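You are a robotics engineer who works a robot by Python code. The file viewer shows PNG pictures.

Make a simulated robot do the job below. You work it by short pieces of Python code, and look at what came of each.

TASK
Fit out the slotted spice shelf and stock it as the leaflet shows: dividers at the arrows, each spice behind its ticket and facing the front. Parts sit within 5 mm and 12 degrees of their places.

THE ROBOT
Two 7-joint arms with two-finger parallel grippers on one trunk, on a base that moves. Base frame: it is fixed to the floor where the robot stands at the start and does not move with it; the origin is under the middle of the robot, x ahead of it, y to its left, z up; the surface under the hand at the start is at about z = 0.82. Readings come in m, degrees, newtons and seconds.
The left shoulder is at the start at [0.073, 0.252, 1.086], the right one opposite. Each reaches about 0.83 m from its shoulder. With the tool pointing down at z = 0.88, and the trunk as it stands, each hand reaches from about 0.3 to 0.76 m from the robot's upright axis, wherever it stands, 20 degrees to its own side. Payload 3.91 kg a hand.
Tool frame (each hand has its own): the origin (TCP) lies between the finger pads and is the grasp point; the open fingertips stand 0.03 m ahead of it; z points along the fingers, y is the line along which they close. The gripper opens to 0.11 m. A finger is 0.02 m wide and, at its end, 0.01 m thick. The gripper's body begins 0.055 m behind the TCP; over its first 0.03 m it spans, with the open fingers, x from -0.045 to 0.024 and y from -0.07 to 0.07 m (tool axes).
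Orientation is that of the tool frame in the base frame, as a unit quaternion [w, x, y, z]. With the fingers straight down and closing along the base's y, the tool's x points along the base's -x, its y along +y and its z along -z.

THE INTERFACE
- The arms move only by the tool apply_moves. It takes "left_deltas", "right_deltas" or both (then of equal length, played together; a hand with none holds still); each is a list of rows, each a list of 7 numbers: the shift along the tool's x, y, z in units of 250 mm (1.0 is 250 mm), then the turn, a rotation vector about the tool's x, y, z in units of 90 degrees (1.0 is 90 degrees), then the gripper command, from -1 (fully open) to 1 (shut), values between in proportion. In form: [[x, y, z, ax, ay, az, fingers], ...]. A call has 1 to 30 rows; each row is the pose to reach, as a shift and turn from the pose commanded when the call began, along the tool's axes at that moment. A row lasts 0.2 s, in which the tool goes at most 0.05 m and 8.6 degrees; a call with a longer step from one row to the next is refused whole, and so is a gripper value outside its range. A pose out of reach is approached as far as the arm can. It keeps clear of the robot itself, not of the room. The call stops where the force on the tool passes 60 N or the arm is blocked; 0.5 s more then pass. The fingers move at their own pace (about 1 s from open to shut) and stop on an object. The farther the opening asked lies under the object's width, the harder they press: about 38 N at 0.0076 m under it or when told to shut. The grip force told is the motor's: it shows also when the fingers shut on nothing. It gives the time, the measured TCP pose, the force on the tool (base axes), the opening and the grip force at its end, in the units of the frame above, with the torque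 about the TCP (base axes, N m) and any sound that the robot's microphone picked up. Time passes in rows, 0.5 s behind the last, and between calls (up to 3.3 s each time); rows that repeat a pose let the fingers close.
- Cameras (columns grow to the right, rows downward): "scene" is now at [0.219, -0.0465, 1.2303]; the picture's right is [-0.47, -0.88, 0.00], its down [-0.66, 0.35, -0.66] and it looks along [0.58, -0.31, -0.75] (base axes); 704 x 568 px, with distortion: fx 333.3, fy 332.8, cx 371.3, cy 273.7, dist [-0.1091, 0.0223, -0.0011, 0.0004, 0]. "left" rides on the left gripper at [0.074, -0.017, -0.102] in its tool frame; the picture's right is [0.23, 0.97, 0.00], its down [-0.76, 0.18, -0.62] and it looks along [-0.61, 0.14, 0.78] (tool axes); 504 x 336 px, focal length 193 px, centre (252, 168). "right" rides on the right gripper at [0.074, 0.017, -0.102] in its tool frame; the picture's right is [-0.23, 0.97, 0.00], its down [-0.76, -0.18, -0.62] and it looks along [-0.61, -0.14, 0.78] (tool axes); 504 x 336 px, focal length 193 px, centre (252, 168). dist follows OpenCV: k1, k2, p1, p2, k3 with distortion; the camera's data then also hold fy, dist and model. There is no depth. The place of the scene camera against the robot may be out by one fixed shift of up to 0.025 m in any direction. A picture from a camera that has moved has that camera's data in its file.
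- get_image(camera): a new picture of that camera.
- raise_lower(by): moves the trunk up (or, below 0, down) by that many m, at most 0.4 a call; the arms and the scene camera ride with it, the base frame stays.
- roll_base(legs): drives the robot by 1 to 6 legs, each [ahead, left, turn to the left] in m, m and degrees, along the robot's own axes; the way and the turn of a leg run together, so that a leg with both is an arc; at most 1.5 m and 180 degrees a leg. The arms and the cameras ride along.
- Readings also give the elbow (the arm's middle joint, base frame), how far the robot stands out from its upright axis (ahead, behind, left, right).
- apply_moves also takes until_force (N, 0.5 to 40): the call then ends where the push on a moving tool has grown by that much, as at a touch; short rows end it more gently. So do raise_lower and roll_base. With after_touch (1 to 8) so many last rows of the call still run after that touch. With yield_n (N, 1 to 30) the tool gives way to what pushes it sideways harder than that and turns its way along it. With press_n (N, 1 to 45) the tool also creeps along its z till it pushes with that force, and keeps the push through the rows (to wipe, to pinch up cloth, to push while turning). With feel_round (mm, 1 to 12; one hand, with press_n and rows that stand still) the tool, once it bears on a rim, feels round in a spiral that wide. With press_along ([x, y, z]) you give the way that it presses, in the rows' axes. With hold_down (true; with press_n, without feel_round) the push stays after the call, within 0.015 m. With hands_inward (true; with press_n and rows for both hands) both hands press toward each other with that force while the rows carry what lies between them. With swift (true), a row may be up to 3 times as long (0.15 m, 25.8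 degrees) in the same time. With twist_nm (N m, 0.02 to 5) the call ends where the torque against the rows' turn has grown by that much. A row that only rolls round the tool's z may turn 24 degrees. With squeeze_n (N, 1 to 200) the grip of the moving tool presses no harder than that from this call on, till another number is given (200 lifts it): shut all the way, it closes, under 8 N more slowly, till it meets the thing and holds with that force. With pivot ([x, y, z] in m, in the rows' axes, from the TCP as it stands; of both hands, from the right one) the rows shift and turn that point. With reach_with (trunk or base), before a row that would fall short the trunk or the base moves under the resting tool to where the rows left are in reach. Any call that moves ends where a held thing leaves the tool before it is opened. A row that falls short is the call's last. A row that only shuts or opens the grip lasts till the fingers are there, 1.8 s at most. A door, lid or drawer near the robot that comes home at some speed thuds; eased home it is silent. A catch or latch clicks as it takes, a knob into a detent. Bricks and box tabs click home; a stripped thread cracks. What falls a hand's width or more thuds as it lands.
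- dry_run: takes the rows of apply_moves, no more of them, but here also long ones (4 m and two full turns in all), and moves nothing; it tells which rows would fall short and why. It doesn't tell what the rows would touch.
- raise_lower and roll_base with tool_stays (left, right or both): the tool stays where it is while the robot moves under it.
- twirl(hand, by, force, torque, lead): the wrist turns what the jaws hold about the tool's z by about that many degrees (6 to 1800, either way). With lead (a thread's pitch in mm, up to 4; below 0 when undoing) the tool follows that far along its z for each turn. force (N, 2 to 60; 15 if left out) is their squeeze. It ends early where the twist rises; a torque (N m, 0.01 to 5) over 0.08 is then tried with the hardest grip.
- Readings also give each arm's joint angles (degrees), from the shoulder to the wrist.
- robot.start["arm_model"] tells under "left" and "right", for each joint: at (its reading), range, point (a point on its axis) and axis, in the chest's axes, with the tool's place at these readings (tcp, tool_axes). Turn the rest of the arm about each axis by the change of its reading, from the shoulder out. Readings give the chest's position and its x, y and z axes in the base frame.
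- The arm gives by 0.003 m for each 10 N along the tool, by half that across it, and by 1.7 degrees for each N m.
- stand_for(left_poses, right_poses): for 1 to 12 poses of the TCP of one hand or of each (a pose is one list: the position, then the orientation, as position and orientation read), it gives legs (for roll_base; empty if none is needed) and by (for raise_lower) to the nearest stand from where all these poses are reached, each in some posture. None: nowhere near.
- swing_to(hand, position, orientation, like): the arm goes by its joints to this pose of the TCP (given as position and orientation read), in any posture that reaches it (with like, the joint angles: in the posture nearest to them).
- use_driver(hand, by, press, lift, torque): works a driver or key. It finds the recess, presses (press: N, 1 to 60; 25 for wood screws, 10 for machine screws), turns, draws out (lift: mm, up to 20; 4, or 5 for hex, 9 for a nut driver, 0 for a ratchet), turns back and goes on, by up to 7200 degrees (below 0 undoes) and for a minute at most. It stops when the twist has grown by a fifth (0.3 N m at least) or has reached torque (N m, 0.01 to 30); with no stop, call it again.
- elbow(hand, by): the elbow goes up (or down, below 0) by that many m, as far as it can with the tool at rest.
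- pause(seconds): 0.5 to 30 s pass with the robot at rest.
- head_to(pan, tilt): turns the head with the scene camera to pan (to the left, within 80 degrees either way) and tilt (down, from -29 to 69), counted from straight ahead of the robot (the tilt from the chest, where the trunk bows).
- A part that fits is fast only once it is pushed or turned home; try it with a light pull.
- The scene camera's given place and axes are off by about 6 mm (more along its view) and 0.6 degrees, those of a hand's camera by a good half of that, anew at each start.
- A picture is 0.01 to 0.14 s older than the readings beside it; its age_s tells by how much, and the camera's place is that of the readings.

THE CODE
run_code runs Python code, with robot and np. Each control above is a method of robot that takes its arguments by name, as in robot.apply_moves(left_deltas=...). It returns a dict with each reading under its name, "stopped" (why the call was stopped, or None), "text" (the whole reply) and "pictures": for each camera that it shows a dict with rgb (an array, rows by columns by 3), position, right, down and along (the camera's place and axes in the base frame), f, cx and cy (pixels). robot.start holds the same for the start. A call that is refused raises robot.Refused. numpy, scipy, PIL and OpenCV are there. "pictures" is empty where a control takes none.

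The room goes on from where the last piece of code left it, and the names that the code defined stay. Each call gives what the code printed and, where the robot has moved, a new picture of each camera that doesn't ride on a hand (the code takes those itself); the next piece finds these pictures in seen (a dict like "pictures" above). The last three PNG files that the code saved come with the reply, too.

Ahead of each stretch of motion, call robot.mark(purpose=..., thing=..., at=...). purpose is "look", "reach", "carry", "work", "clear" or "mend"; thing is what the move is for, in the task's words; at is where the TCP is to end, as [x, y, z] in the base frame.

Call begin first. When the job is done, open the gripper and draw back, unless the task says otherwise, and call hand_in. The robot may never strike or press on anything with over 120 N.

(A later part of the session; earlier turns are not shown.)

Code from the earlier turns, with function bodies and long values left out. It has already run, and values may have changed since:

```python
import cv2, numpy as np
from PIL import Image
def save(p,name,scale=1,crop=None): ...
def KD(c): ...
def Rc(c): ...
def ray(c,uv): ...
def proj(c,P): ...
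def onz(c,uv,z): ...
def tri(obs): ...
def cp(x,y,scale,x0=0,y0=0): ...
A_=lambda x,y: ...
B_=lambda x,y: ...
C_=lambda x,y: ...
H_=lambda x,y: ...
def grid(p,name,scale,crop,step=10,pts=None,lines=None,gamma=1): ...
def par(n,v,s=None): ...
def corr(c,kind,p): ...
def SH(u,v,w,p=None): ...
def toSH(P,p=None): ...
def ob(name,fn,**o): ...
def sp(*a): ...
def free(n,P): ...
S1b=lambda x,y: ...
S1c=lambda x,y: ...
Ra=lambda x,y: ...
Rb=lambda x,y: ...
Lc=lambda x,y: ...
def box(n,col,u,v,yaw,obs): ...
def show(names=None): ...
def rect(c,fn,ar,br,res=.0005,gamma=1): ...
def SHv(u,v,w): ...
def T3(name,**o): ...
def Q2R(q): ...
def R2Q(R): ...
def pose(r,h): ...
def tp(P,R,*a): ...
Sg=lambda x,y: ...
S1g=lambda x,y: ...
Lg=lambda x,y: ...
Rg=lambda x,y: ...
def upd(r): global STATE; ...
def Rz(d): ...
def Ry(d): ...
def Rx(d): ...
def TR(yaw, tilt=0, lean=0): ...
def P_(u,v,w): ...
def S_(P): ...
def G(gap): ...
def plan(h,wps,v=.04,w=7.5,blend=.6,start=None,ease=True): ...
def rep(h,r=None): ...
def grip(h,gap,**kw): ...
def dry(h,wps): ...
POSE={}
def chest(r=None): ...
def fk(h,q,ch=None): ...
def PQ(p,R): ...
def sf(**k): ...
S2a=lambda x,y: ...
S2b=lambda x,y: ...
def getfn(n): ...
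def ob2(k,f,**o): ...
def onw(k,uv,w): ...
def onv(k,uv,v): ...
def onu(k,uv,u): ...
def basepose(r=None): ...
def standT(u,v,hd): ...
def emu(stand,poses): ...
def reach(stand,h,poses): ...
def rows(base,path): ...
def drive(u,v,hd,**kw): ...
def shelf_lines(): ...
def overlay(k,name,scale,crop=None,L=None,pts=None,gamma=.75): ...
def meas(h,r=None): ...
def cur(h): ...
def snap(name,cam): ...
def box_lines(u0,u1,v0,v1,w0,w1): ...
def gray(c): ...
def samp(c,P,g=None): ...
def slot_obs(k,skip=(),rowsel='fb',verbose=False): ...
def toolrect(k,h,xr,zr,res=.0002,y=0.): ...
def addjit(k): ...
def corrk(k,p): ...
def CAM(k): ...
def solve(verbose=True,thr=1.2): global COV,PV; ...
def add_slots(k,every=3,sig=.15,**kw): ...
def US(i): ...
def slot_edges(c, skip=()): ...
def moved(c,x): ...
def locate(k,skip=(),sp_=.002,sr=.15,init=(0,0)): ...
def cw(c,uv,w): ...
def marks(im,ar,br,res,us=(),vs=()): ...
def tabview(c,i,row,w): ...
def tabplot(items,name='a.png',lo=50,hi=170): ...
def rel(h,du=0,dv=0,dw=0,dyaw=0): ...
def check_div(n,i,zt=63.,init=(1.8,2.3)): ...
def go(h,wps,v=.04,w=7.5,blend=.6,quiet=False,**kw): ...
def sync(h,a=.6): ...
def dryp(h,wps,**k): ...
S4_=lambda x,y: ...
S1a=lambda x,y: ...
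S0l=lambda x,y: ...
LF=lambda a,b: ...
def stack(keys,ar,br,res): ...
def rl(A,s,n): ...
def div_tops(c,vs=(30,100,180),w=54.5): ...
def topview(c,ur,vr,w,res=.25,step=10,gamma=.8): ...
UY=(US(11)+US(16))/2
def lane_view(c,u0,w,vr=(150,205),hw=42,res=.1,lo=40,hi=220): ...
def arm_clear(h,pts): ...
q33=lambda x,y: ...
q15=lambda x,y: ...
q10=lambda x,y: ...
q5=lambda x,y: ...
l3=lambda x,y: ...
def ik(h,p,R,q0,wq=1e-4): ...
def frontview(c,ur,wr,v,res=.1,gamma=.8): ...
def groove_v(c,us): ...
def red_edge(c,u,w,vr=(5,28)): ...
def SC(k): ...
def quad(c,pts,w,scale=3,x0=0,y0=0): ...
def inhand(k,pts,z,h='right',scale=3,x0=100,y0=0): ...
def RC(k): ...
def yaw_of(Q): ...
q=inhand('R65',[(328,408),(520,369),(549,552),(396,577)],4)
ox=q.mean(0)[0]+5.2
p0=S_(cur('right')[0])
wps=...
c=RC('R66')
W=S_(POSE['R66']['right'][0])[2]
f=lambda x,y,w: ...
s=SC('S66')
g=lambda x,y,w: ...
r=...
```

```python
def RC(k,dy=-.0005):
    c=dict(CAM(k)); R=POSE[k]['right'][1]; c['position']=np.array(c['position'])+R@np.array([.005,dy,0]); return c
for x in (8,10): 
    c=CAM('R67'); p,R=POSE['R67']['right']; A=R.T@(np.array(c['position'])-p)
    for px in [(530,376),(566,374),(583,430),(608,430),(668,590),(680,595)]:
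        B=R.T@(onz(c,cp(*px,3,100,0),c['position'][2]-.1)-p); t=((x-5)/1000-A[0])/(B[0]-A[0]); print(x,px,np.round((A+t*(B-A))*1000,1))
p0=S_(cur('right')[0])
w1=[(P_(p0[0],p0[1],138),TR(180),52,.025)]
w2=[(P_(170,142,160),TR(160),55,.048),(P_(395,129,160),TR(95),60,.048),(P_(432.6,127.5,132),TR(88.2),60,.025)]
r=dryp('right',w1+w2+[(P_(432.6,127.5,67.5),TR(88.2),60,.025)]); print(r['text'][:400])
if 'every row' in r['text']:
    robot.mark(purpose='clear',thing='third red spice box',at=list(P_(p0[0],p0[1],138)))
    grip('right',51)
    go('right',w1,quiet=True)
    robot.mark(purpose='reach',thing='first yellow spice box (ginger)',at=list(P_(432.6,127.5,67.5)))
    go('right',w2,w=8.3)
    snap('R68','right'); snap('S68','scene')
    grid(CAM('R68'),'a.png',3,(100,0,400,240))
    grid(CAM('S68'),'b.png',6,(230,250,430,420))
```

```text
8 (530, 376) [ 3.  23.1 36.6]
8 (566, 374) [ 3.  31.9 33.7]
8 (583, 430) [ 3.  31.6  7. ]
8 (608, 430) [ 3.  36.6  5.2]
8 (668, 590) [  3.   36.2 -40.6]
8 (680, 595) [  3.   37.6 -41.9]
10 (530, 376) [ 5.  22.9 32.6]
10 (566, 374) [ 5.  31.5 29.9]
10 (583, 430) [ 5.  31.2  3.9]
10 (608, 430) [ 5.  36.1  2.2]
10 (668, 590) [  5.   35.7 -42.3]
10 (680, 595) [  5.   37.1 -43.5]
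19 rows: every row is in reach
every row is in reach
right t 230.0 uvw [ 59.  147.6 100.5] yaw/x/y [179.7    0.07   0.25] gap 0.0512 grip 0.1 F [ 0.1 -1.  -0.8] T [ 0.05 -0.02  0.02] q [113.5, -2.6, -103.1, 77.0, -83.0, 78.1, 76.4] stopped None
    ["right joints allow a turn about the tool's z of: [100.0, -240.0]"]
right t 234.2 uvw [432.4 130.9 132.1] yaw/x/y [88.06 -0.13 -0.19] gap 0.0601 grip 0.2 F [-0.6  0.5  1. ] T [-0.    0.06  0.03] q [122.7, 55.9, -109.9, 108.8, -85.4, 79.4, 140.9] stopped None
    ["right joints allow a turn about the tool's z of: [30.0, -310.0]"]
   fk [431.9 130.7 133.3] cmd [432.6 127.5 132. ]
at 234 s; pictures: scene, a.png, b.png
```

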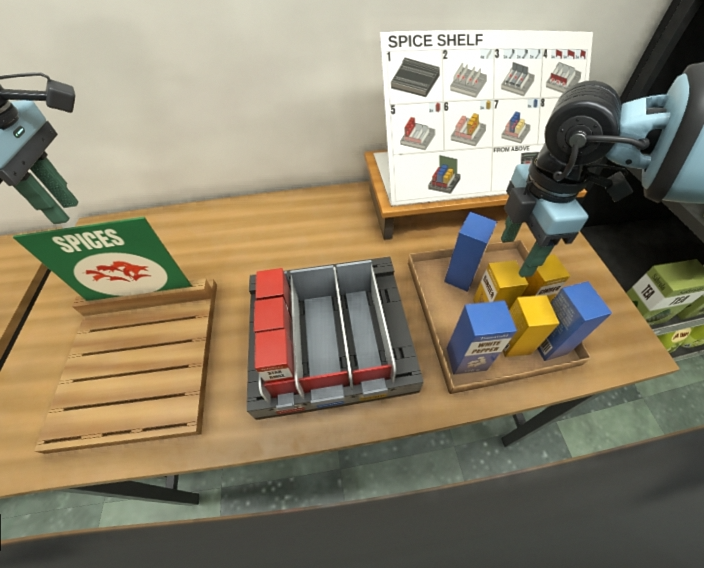

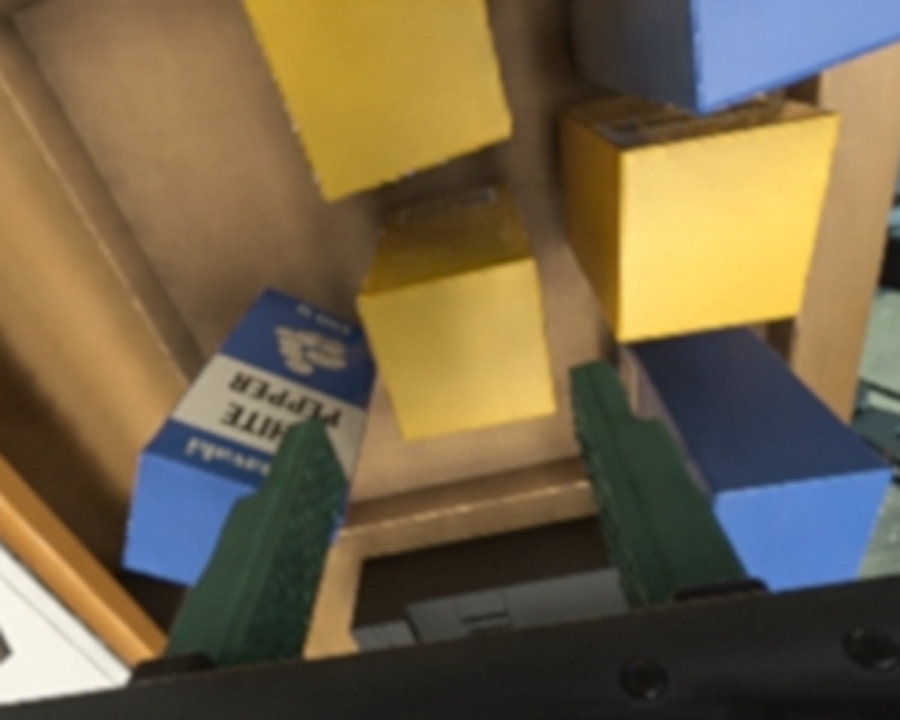

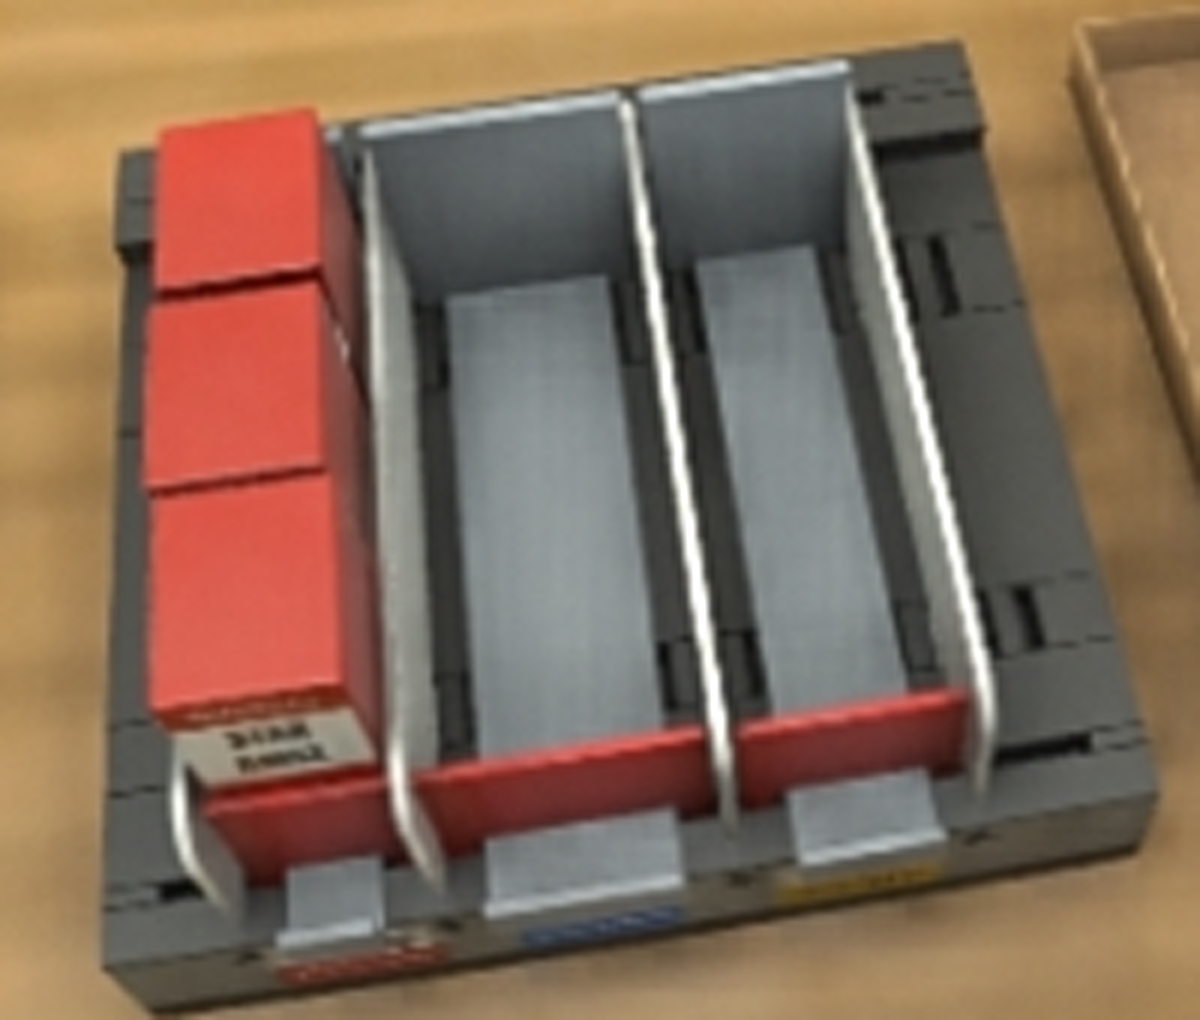

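```python
c=RC('R68'); Q=quad(c,[(357,298),(532,257),(556,412),(406,440)],64.4,3,100,0); print(yaw_of(Q)); Q1=quad(c,[(622,150),(838,113),(797,316),(620,342)],64.4,3,100,0); print(yaw_of(Q1)); print(Q,Q1)
t=Q.mean(0); yw=90+yaw_of(Q)
assert abs(t[0]-432.6)<6 and abs(t[1]-127.5)<6 and abs(yw-88.2)<4
r=go('right',[(P_(t[0],t[1]-1,104),TR(yw),61,.02),(P_(t[0],t[1]-1,100),TR(yw),61,.01)])
snap('R69','right'); grid(CAM('R69'),'a.png',3,(100,0,400,240))
```

```text
centre [436.2 127. ] sides [51.0, 50.3, 51.2, 49.7] ang [-91.7, 179.1, 87.7, -1.2]
-1.5242563757668377
centre [452.   51.6] sides [51.4, 50.6, 51.6, 50.8] ang [-95.9, 175.1, 84.3, -5.1]
-5.389368989701109
[[461.9 152.1]
 [460.4 101.1]
 [410.1 101.9]
 [412.2 153.1]] [[479.9  75. ]
 [474.6  23.9]
 [424.2  28.2]
 [429.3  79.5]]
right t 235.2 uvw [438.7 127.   99.4] yaw/x/y [88.15  0.    0.  ] gap 0.0601 grip 0.1 F [-0.1  0.3 -0.1] T [-0.    0.01 -0.02] q [120.2, 56.2, -112.7, 108.8, -88.3, 75.5, 140.8] stopped None
    ["right joints allow a turn about the tool's z of: [30.0, -310.0]"]
   fk [437.9 126.8  99.9] cmd [436.2 126.  100. ]
at 235 s; pictures: scene, a.png
```

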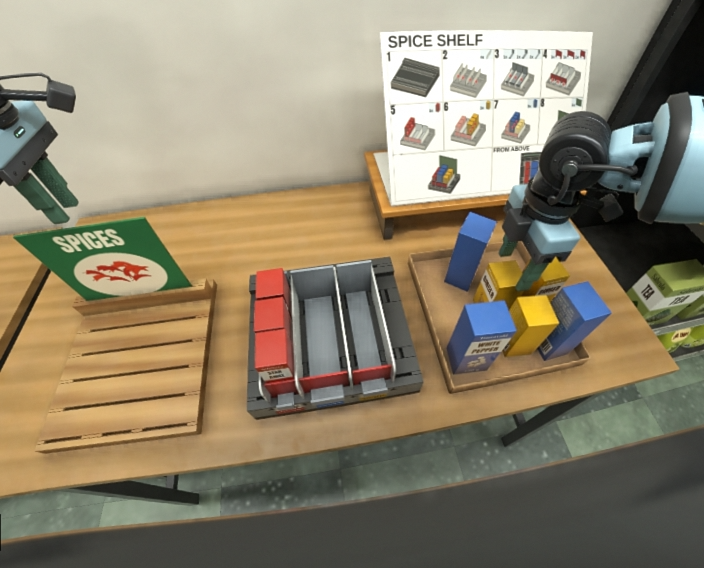

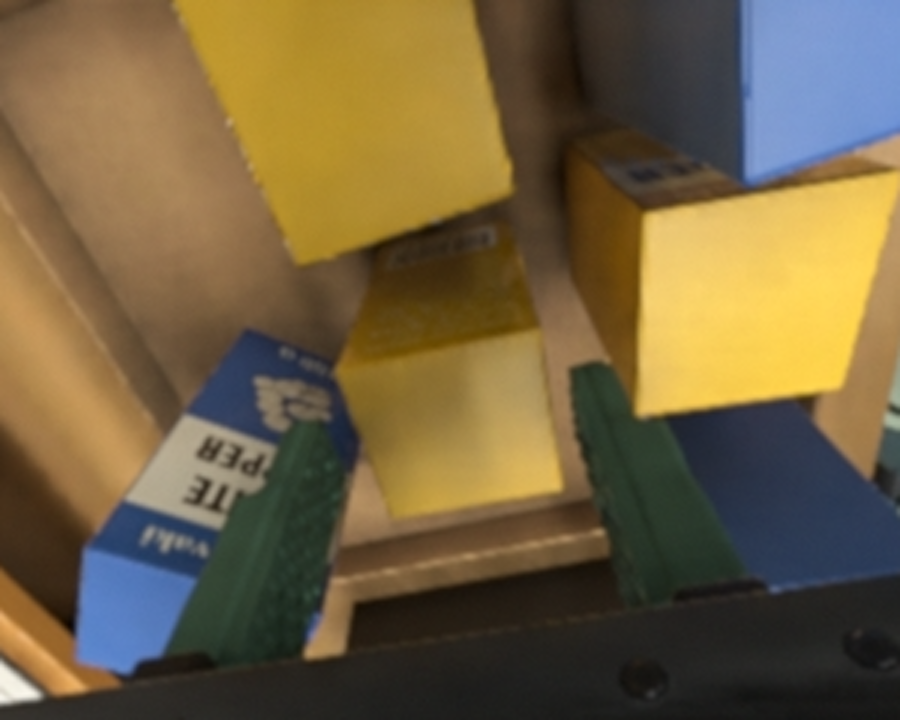

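```python
def face(c,A,B,w0,w1,res=.2,gamma=.7):
    A=np.array(A,float);B=np.array(B,float); L=np.linalg.norm(B-A); d=(B-A)/L
    return rect(c,lambda a,b:SHv((A[0]+a*d[0])/1000,(A[1]+a*d[1])/1000,b/1000),(-3,L+3),(w1+3,w0-3),res,gamma)
ims=[face(RC('R69'),Q1[1],Q1[0],-45,64.4),face(RC('R68'),Q1[1],Q1[0],-45,64.4),face(RC('R69'),Q[1],Q[0],-45,64.4),face(SC('S68'),(427,81.8),(422,30.7),-45,64.4),face(SC('S68'),(408.4,155.4),(406.8,104),-45,64.4)]
h=min(i.shape[0] for i in ims); Image.fromarray(np.hstack([i[:h] for i in ims])).save('a.png')
grid(CAM('R69'),'b.png',8,(270,25,400,100),gamma=.7)
```

```text
at 235 s; pictures: a.png, b.png
```

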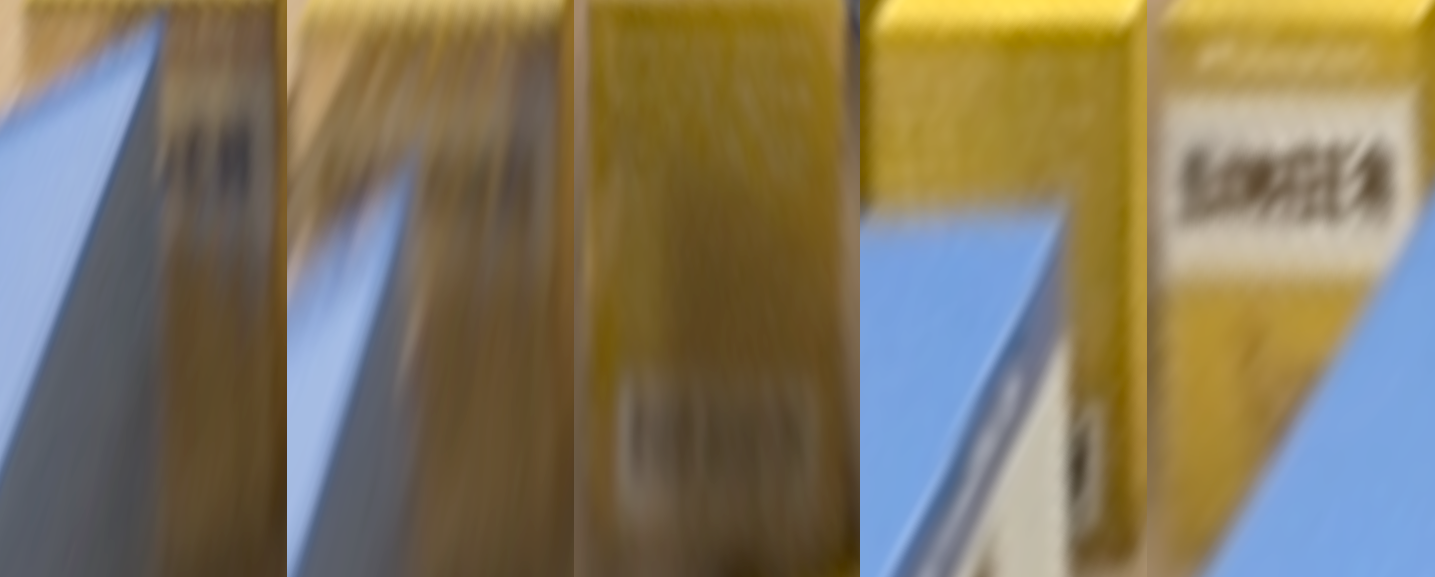

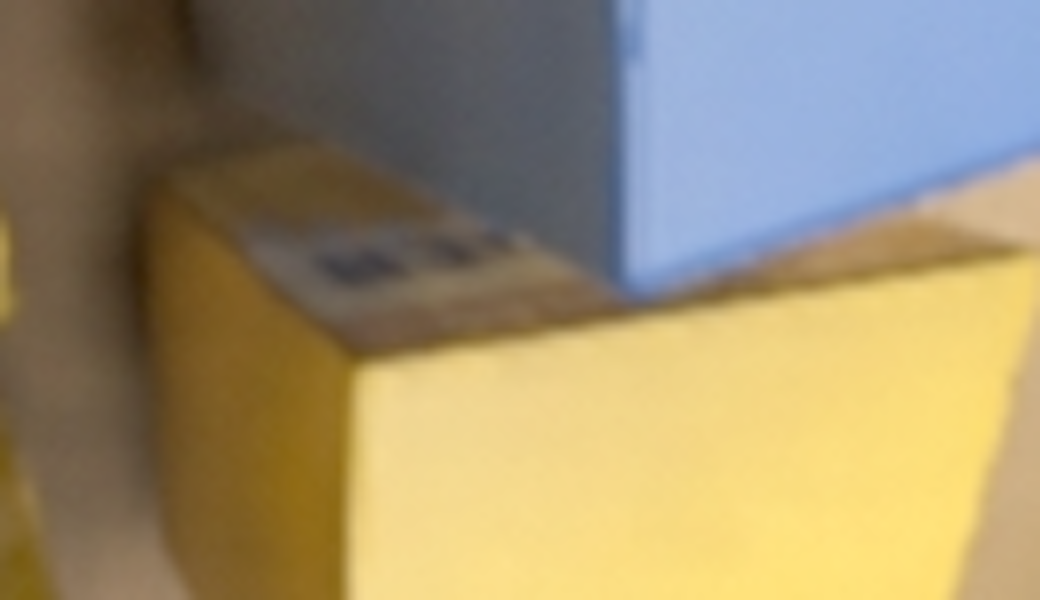

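```python
q=inhand('R69',[(336,371),(538,327),(563,489),(393,518)],35); print(q[:,:2].tolist(),q.mean(0))
r=go('right',[(*rel('right',0,0,-32.5),None,.014)])
grip('right',42,squeeze_n=16)
snap('R70','right'); grid(CAM('R70'),'a.png',3,(100,0,400,240))
```

```text
[[16.6, -25.9], [16.8, 25.6], [-33.7, 26.3], [-33.4, -25.8]] [-8.425  0.05  35.   ]
right t 236.3 uvw [435.8 126.9  66.8] yaw/x/y [88.15  0.    0.  ] gap 0.0601 grip 0.0 F [0.9 1.  0. ] T [ 0.02  0.03 -0.03] q [116.4, 55.4, -113.5, 107.9, -91.3, 72.2, 141.4] stopped None
    ["right joints allow a turn about the tool's z of: [30.0, -310.0]"]
   fk [436.4 126.3  68.1] cmd [436.2 126.   67.5]
right t 237.3 uvw [435.8 127.1  66.9] yaw/x/y [88.56 -0.09  0.07] gap 0.051 grip 14.0 F [-0.   0.1  0.2] T [-0.02  0.03  0.02] q [116.4, 55.4, -113.5, 107.8, -91.3, 72.2, 141.1] stopped None
    ["right joints allow a turn about the tool's z of: [30.0, -310.0]"]
at 237 s; pictures: scene, a.png
```

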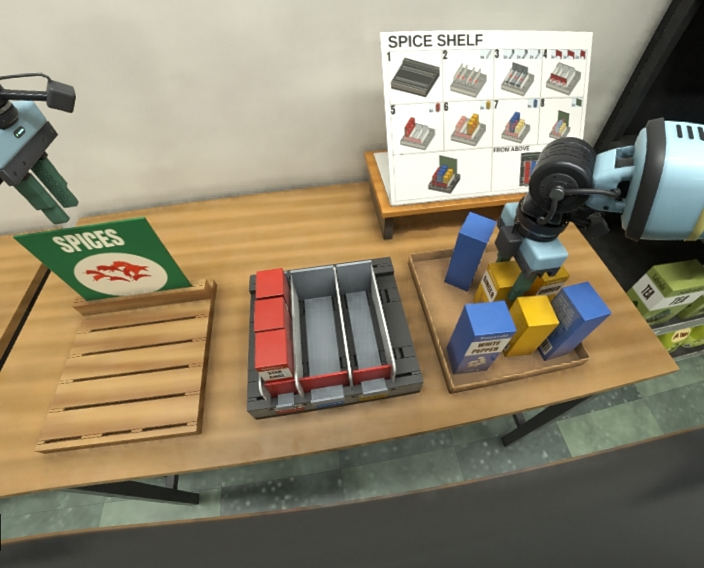

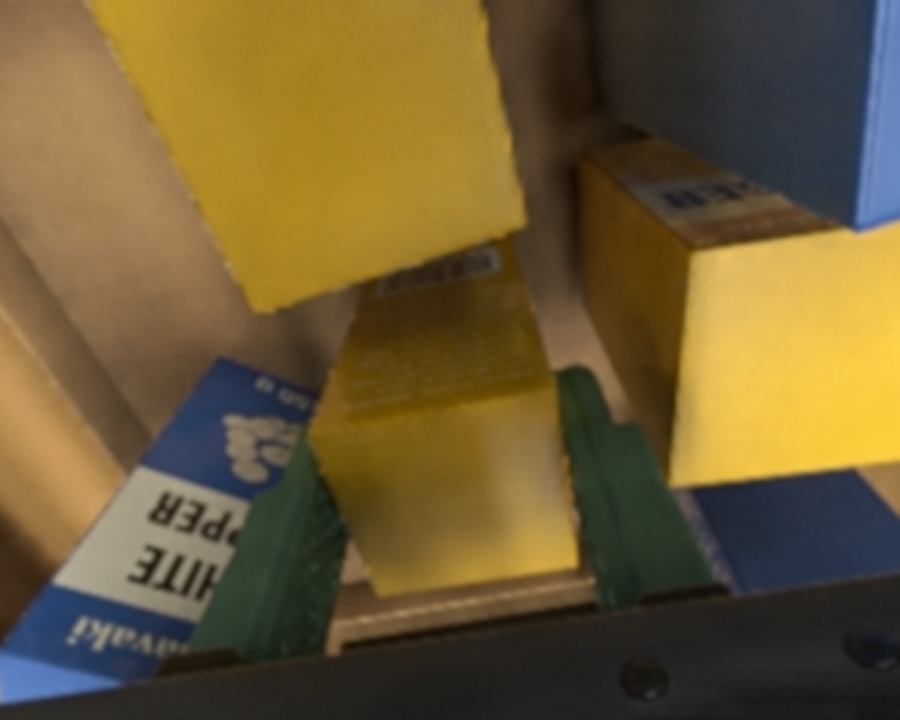

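```python
q=inhand('R70',[(307,437),(555,384),(580,567),(378,596)],2.7); ox=q.mean(0)[0]+5.5; print(q[:,:2].tolist(),'offset x',ox)
p0=S_(cur('right')[0])
wps=[(P_(p0[0],p0[1],78),TR(88.5),None,.012),(P_(p0[0]-2,p0[1],140),TR(88.5),None,.04),(P_(405,123,182),TR(100),None,.045),(P_(290,116,186),TR(150),None,.048),(P_(205,58,184),TR(178),None,.045),(P_(UY,46.3-ox,174),TR(180),None,.018)]
r=dryp('right',wps); print(r['text'][:300])
if 'every row' in r['text']:
    robot.mark(purpose='carry',thing='first yellow spice box (ginger)',at=list(P_(UY,45-ox,115)))
    go('right',wps,w=8.3)
    snap('R71','right'); snap('S71','scene')
    grid(CAM('R71'),'a.png',3,(100,0,400,240))
    grid(CAM('S71'),'b.png',6,(300,250,460,420))
```

```text
[[19.3, -25.1], [20.0, 26.8], [-31.8, 27.1], [-30.7, -25.5]] offset x -0.3000000000000007
18 rows: every row is in reach
every row is in reach
right t 240.9 uvw [184.1  45.4 172.5] yaw/x/y [179.7   -0.26   0.19] gap 0.051 grip 13.8 F [ 0.4 -0.5 -1.6] T [-0.01  0.02 -0.01] q [123.6, 23.1, -99.8, 117.7, -80.0, 80.1, 90.6] stopped None
    ["right joints allow a turn about the tool's z of: [110.0, -260.0]"]
   fk [183.9  45.5 171.5] cmd [184.5  46.6 174. ]
at 241 s; pictures: scene, a.png, b.png
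```

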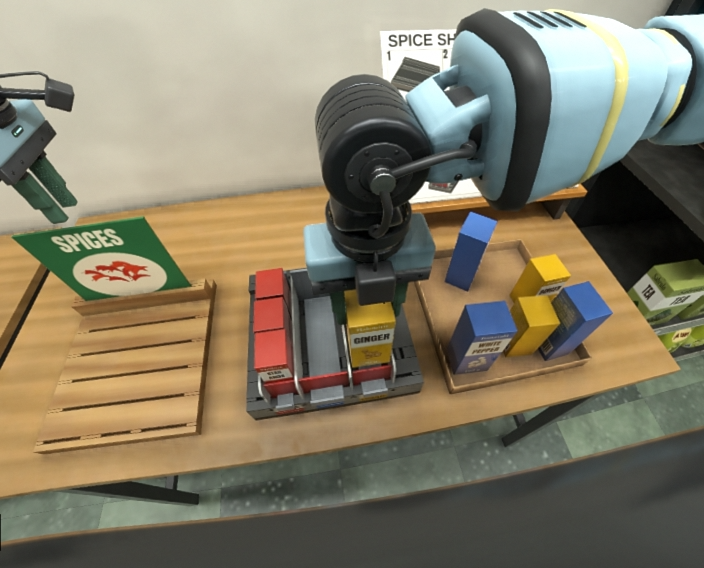

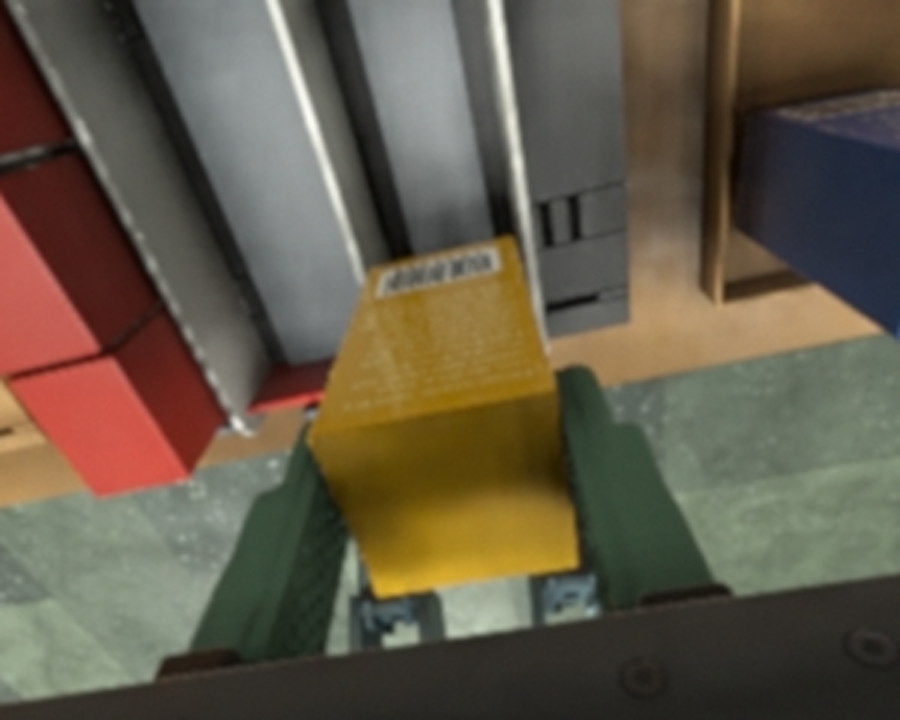

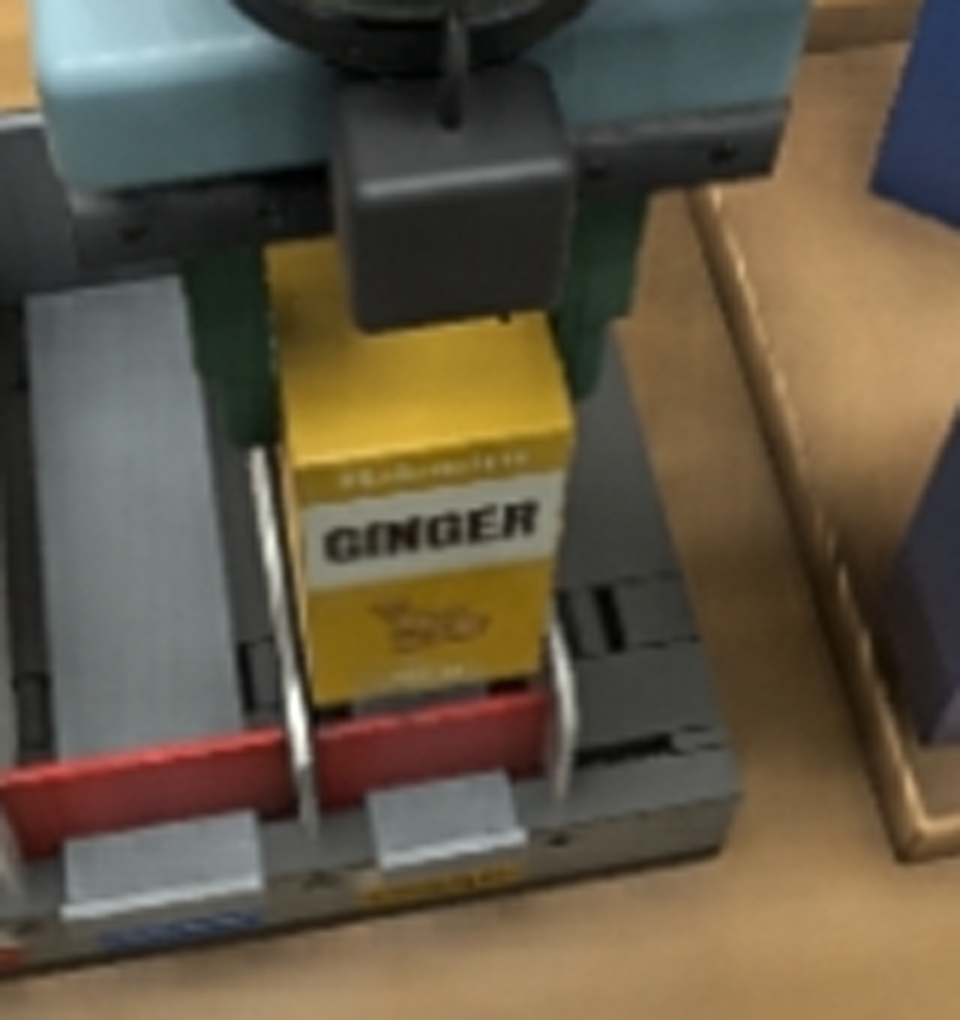

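```python
c=RC('R71',-.0014); W=S_(POSE['R71']['right'][0])[2]; f=lambda x,y,w:cw(c,cp(x,y,3,100,0),w); print(W)
print('back bottom',f(369,268,W-112),f(514,236,W-112)); print('top',f(307,437,W-2.7),f(555,387,W-2.7),f(580,567,W-2.7),f(378,596,W-2.7))
print('div',f(360,275,54.5),f(275,5,54.5),f(536,300,54.5),f(497,5,54.5))
print('plate base',f(290,367,3),f(325,360,3))
s=SC('S71'); g=lambda x,y,w:cw(s,cp(x,y,6,300,250),w)
print('front bottom',g(316,704,W-112),g(542,674,W-112)); print('front top',g(296,466,W-2.7),g(573,429,W-2.7))
print('plate top back',g(325,723,46),g(540,692,46)); print('div',g(292,700,54.5),g(560,660,54.5))
```

```text
172.0
back bottom [159.8  69.3  60. ] [211.6  68.3  60. ]
top [159.4  67.3 169.3] [211.4  67.4 169.3] [211.5  16.5 169.3] [159.   17.5 169.3]
div [154.6  66.3  54.5] [155.3 143.   54.5] [216.2  42.9  54.5] [217.1 128.8  54.5]
plate base [94.1 17.9  3. ] [112.5  17.6   3. ]
front bottom [158.6  17.8  60. ] [209.6  16.1  60. ]
front top [159.2  17.9 169.3] [209.4  16.8 169.3]
plate top back [160.3  18.6  46. ] [210.2  17.5  46. ]
div [153.6  21.9  54.5] [215.1  20.9  54.5]
at 241 s; pictures: none, as the robot has not moved
```

```python
r=go('right',[(*rel('right',0,3,-4),None,.004),(*rel('right',0,3,-28),None,.005),(*rel('right',0,1.3,-52),None,.005),(*rel('right',0,1.3,-68),None,.003)],until_force=3.5)
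snap('R72','right'); snap('S72','scene')
grid(CAM('R72'),'a.png',3,(100,0,400,240))
grid(CAM('S72'),'b.png',6,(300,250,460,420))
```

```text
ended short by [0.6 1.7 9.2]
right t 244.5 uvw [185.3  49.4 114.9] yaw/x/y [179.7   -0.26   0.19] gap 0.051 grip 14.5 F [1.  0.4 0.7] T [ 0.04 -0.02  0.01] q [118.0, 22.4, -104.2, 117.1, -87.7, 76.4, 91.6] stopped stopped in row 16 (right hand): the force on the tool changed by as much as was asked; the commanded pose now lies on the row's line, as far along as the tool got
    ["right joints allow a turn about the tool's z of: [80.0, -260.0]", "stopped in row 16 (right hand): the force on the tool changed by as much as was asked; the commanded pose now lies on the row's line, as far along as the tool got"]
   fk [184.9  49.8 115.5] cmd [184.5  47.9 115.2]
at 245 s; pictures: scene, a.png, b.png
```

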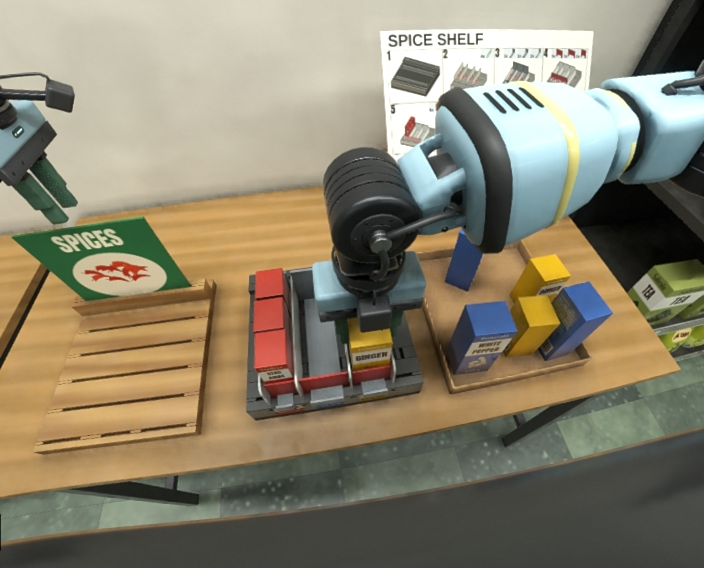

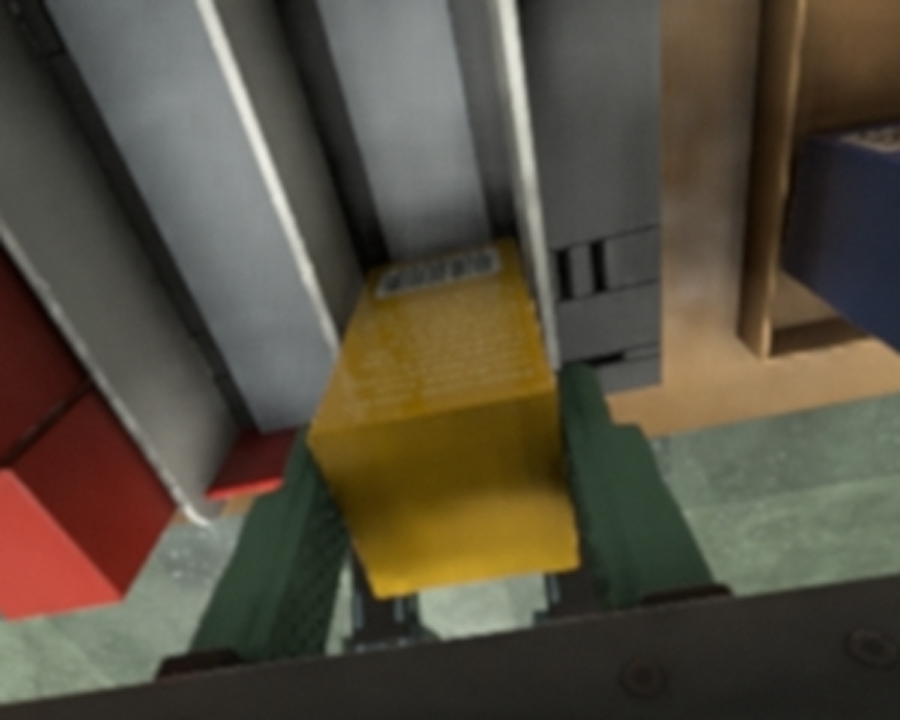

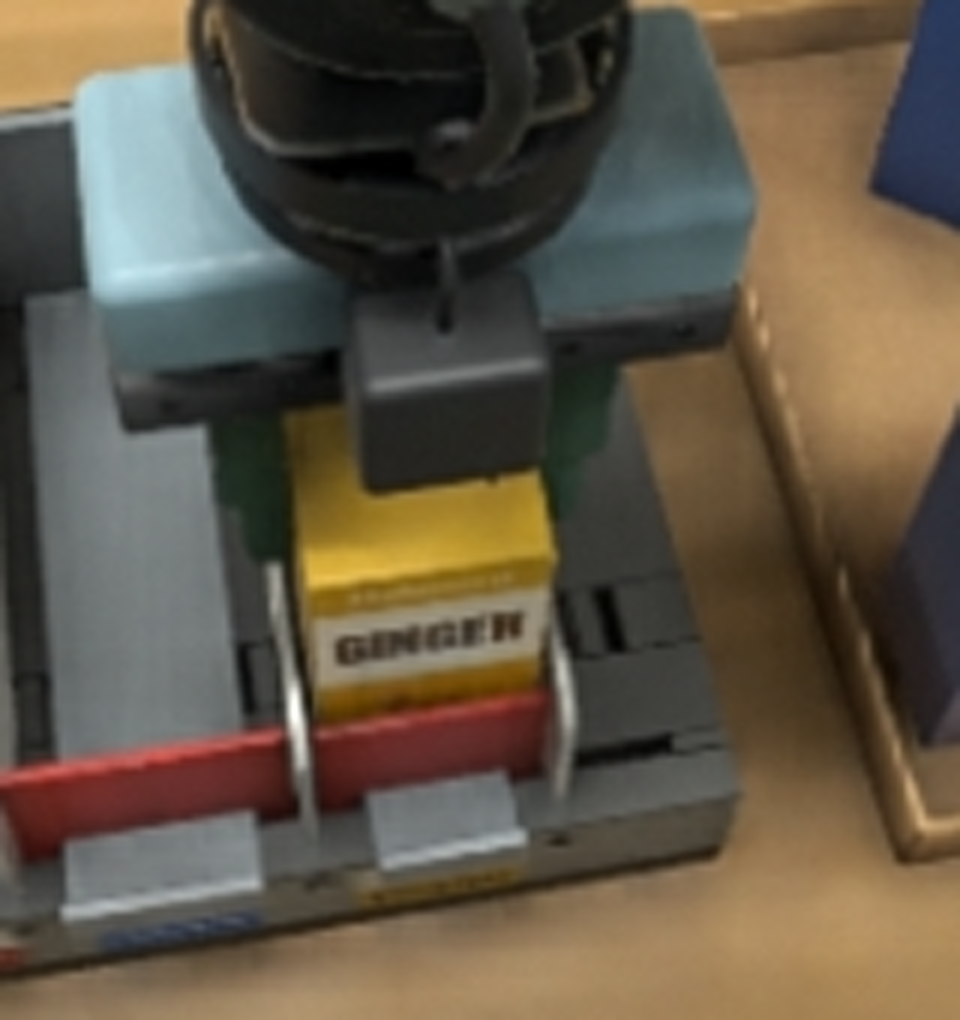

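```python
c=RC('R72',-.0014); W=S_(POSE['R72']['right'][0])[2]; f=lambda x,y,w:cw(c,cp(x,y,3,100,0),w); print(W)
print('back bottom',f(367,270,3),f(514,238,3)); print('top',f(307,437,W-2.7),f(555,387,W-2.7),f(580,567,W-2.7),f(378,596,W-2.7))
print('plate base',f(260,434,3),f(295,429,3),'red box1 front top',f(120,600,96),f(5,617,96))
s=SC('S72'); g=lambda x,y,w:cw(s,cp(x,y,6,300,250),w)
print('front top',g(309,589,W-2.7),g(556,556,W-2.7))
```

```text
115.2
back bottom [158.1  72.9   3. ] [210.9  71.8   3. ]
top [158.5  71.5 112.5] [210.6  71.4 112.5] [210.7  20.5 112.5] [158.1  21.5 112.5]
plate base [91.7 18.3  3. ] [107.3  17.2   3. ] red box1 front top [73.3 20.5 96. ] [33.4 21.5 96. ]
front top [159.8  21.  112.5] [210.4  19.6 112.5]
at 245 s; pictures: none, as the robot has not moved
```

```python
go('right',[(*rel('right',0,-1.6,0),None,.002)],until_force=2)
p0=S_(cur('right')[0])
w1=[(P_(p0[0],p0[1],153),TR(180),63,.025)]
w2=[(P_(270,75,168),TR(180),64,.048),(P_(480,122,160),TR(182.3),64,.048),(P_(511,126.5,128),TR(182.3),64,.025)]
r=dryp('right',w1+w2+[(P_(511,126.5,67.5),TR(182.3),64,.025)]); print(r['text'][:400])
if 'every row' in r['text']:
    robot.mark(purpose='clear',thing='first yellow spice box (ginger)',at=list(P_(p0[0],p0[1],153)))
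    grip('right',62)
    go('right',w1,quiet=True)
    robot.mark(purpose='reach',thing='second yellow spice box',at=list(P_(511,126.5,67.5)))
    go('right',w2,w=8.3)
    snap('R73','right'); snap('S73','scene')
    grid(CAM('R73'),'a.png',3,(100,0,400,240))
    grid(CAM('S73'),'b.png',6,(230,250,430,420))
```

```text
right t 245.2 uvw [185.2  47.6 115.8] yaw/x/y [179.59  -0.26   0.19] gap 0.051 grip 14.6 F [-0.2 -0.4 -1. ] T [-0.02  0.03 -0.02] q [118.1, 22.4, -104.2, 117.5, -87.7, 76.4, 91.9] stopped None
    ["right joints allow a turn about the tool's z of: [80.0, -260.0]"]
   fk [184.7  47.7 116. ] cmd [184.5  46.3 115.2]
14 rows: every row is in reach
every row is in reach
right t 245.9 uvw [184.5  47.3 118.9] yaw/x/y [179.59   0.21   0.15] gap 0.0622 grip 0.0 F [0.3 0.6 0.2] T [-0.03  0.03  0.01] q [118.2, 22.0, -104.2, 117.3, -87.4, 76.8, 92.0] stopped None
    ["right joints allow a turn about the tool's z of: [80.0, -260.0]"]
right t 249.4 uvw [510.5 129.3 130.6] yaw/x/y [-178.1    -0.24    0.08] gap 0.0642 grip 0.1 F [-0.7 -0.5 -0.2] T [-0.05  0.03  0.  ] q [118.4, 65.3, -104.6, 104.9, -87.4, 83.2, 34.8] stopped None
    ["right joints allow a turn about the tool's z of: [130.0, -200.0]"]
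   fk [510.8 126.9 131.3] cmd [511.  126.5 128. ]
at 249 s; pictures: scene, a.png, b.png
```

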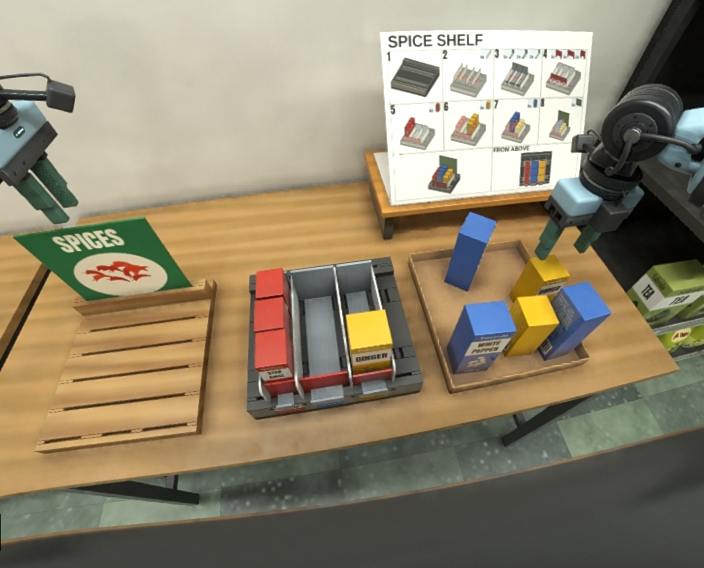

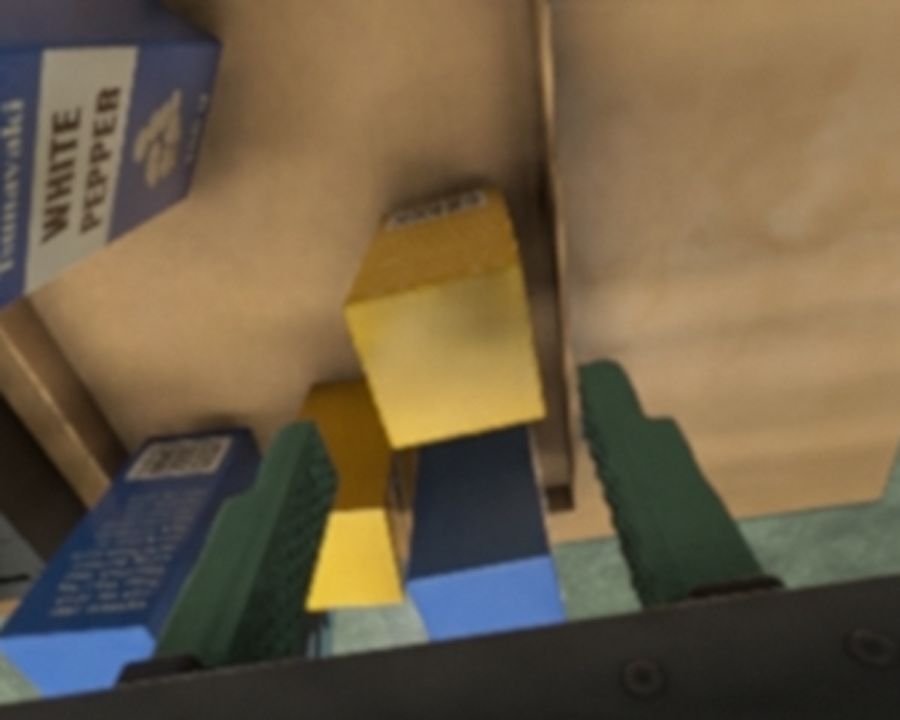

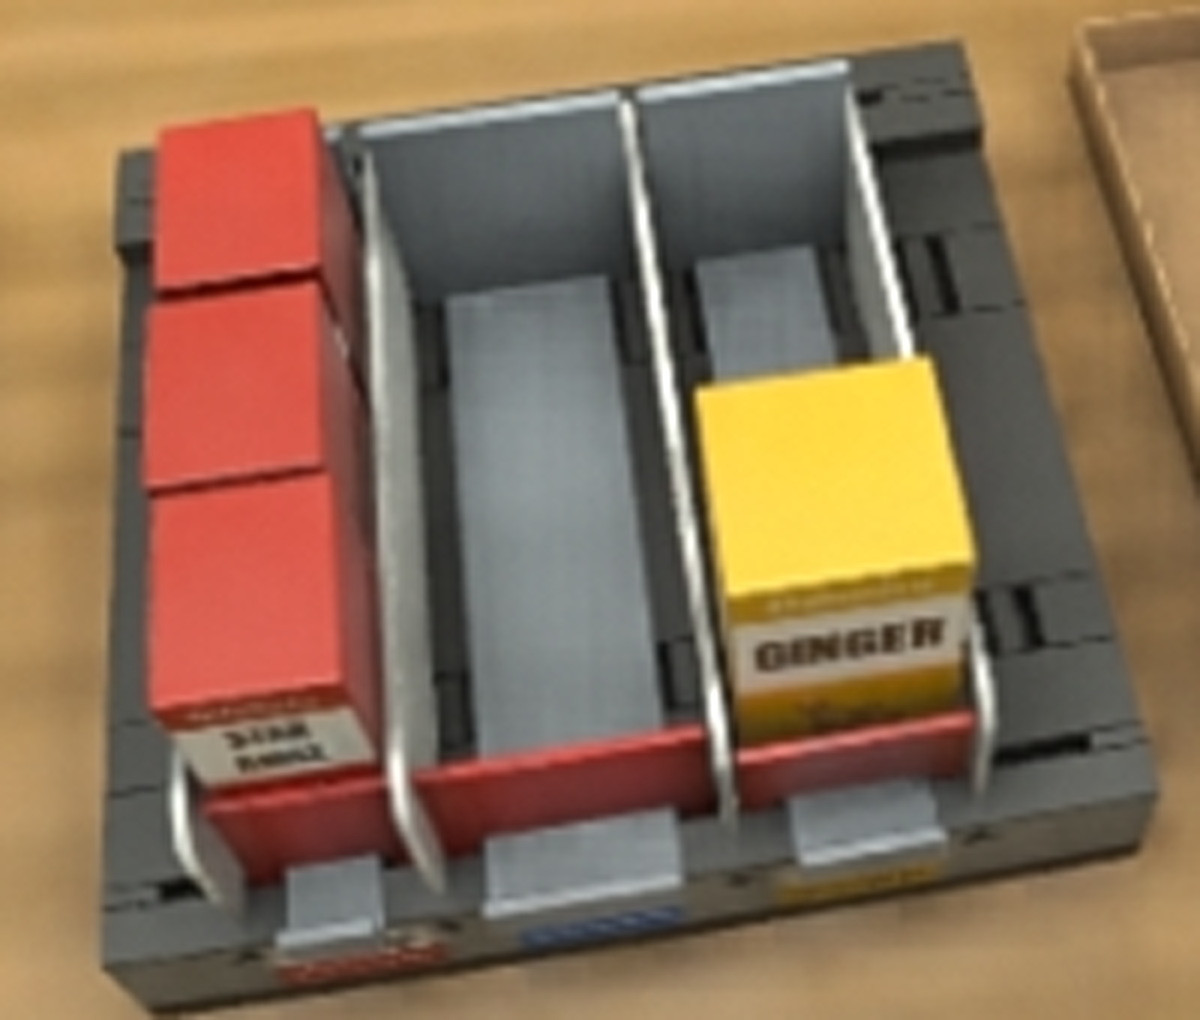

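```python
s=SC('S73'); 
a=topview(s,(20,230),(-20,80),46,.17); b=topview(SC('S68'),(20,230),(-20,80),46,.17)
Image.fromarray(np.vstack([a,b])).save('a.png')
quad(s,[(696,389),(928,357),(974,560),(727,594)],112.5,6,230,250)
c=RC('R73'); Q=quad(c,[(344,306),(518,264),(545,417),(394,449)],64.4,3,100,0); print(yaw_of(Q))
grid(CAM('S73'),'b.png',12,(330,350,410,410)); grid(CAM('S72'),'c.png',12,(330,350,410,410))
```

```text
centre [184.7  43.4] sides [51.0, 49.5, 50.8, 48.9] ang [-0.7, -90.6, 178.6, 89.6]
centre [510.4 128.2] sides [51.3, 50.2, 52.5, 50.9] ang [2.7, -86.6, -176.5, 92.0]
2.907707341838316
at 249 s; pictures: a.png, b.png, c.png
```

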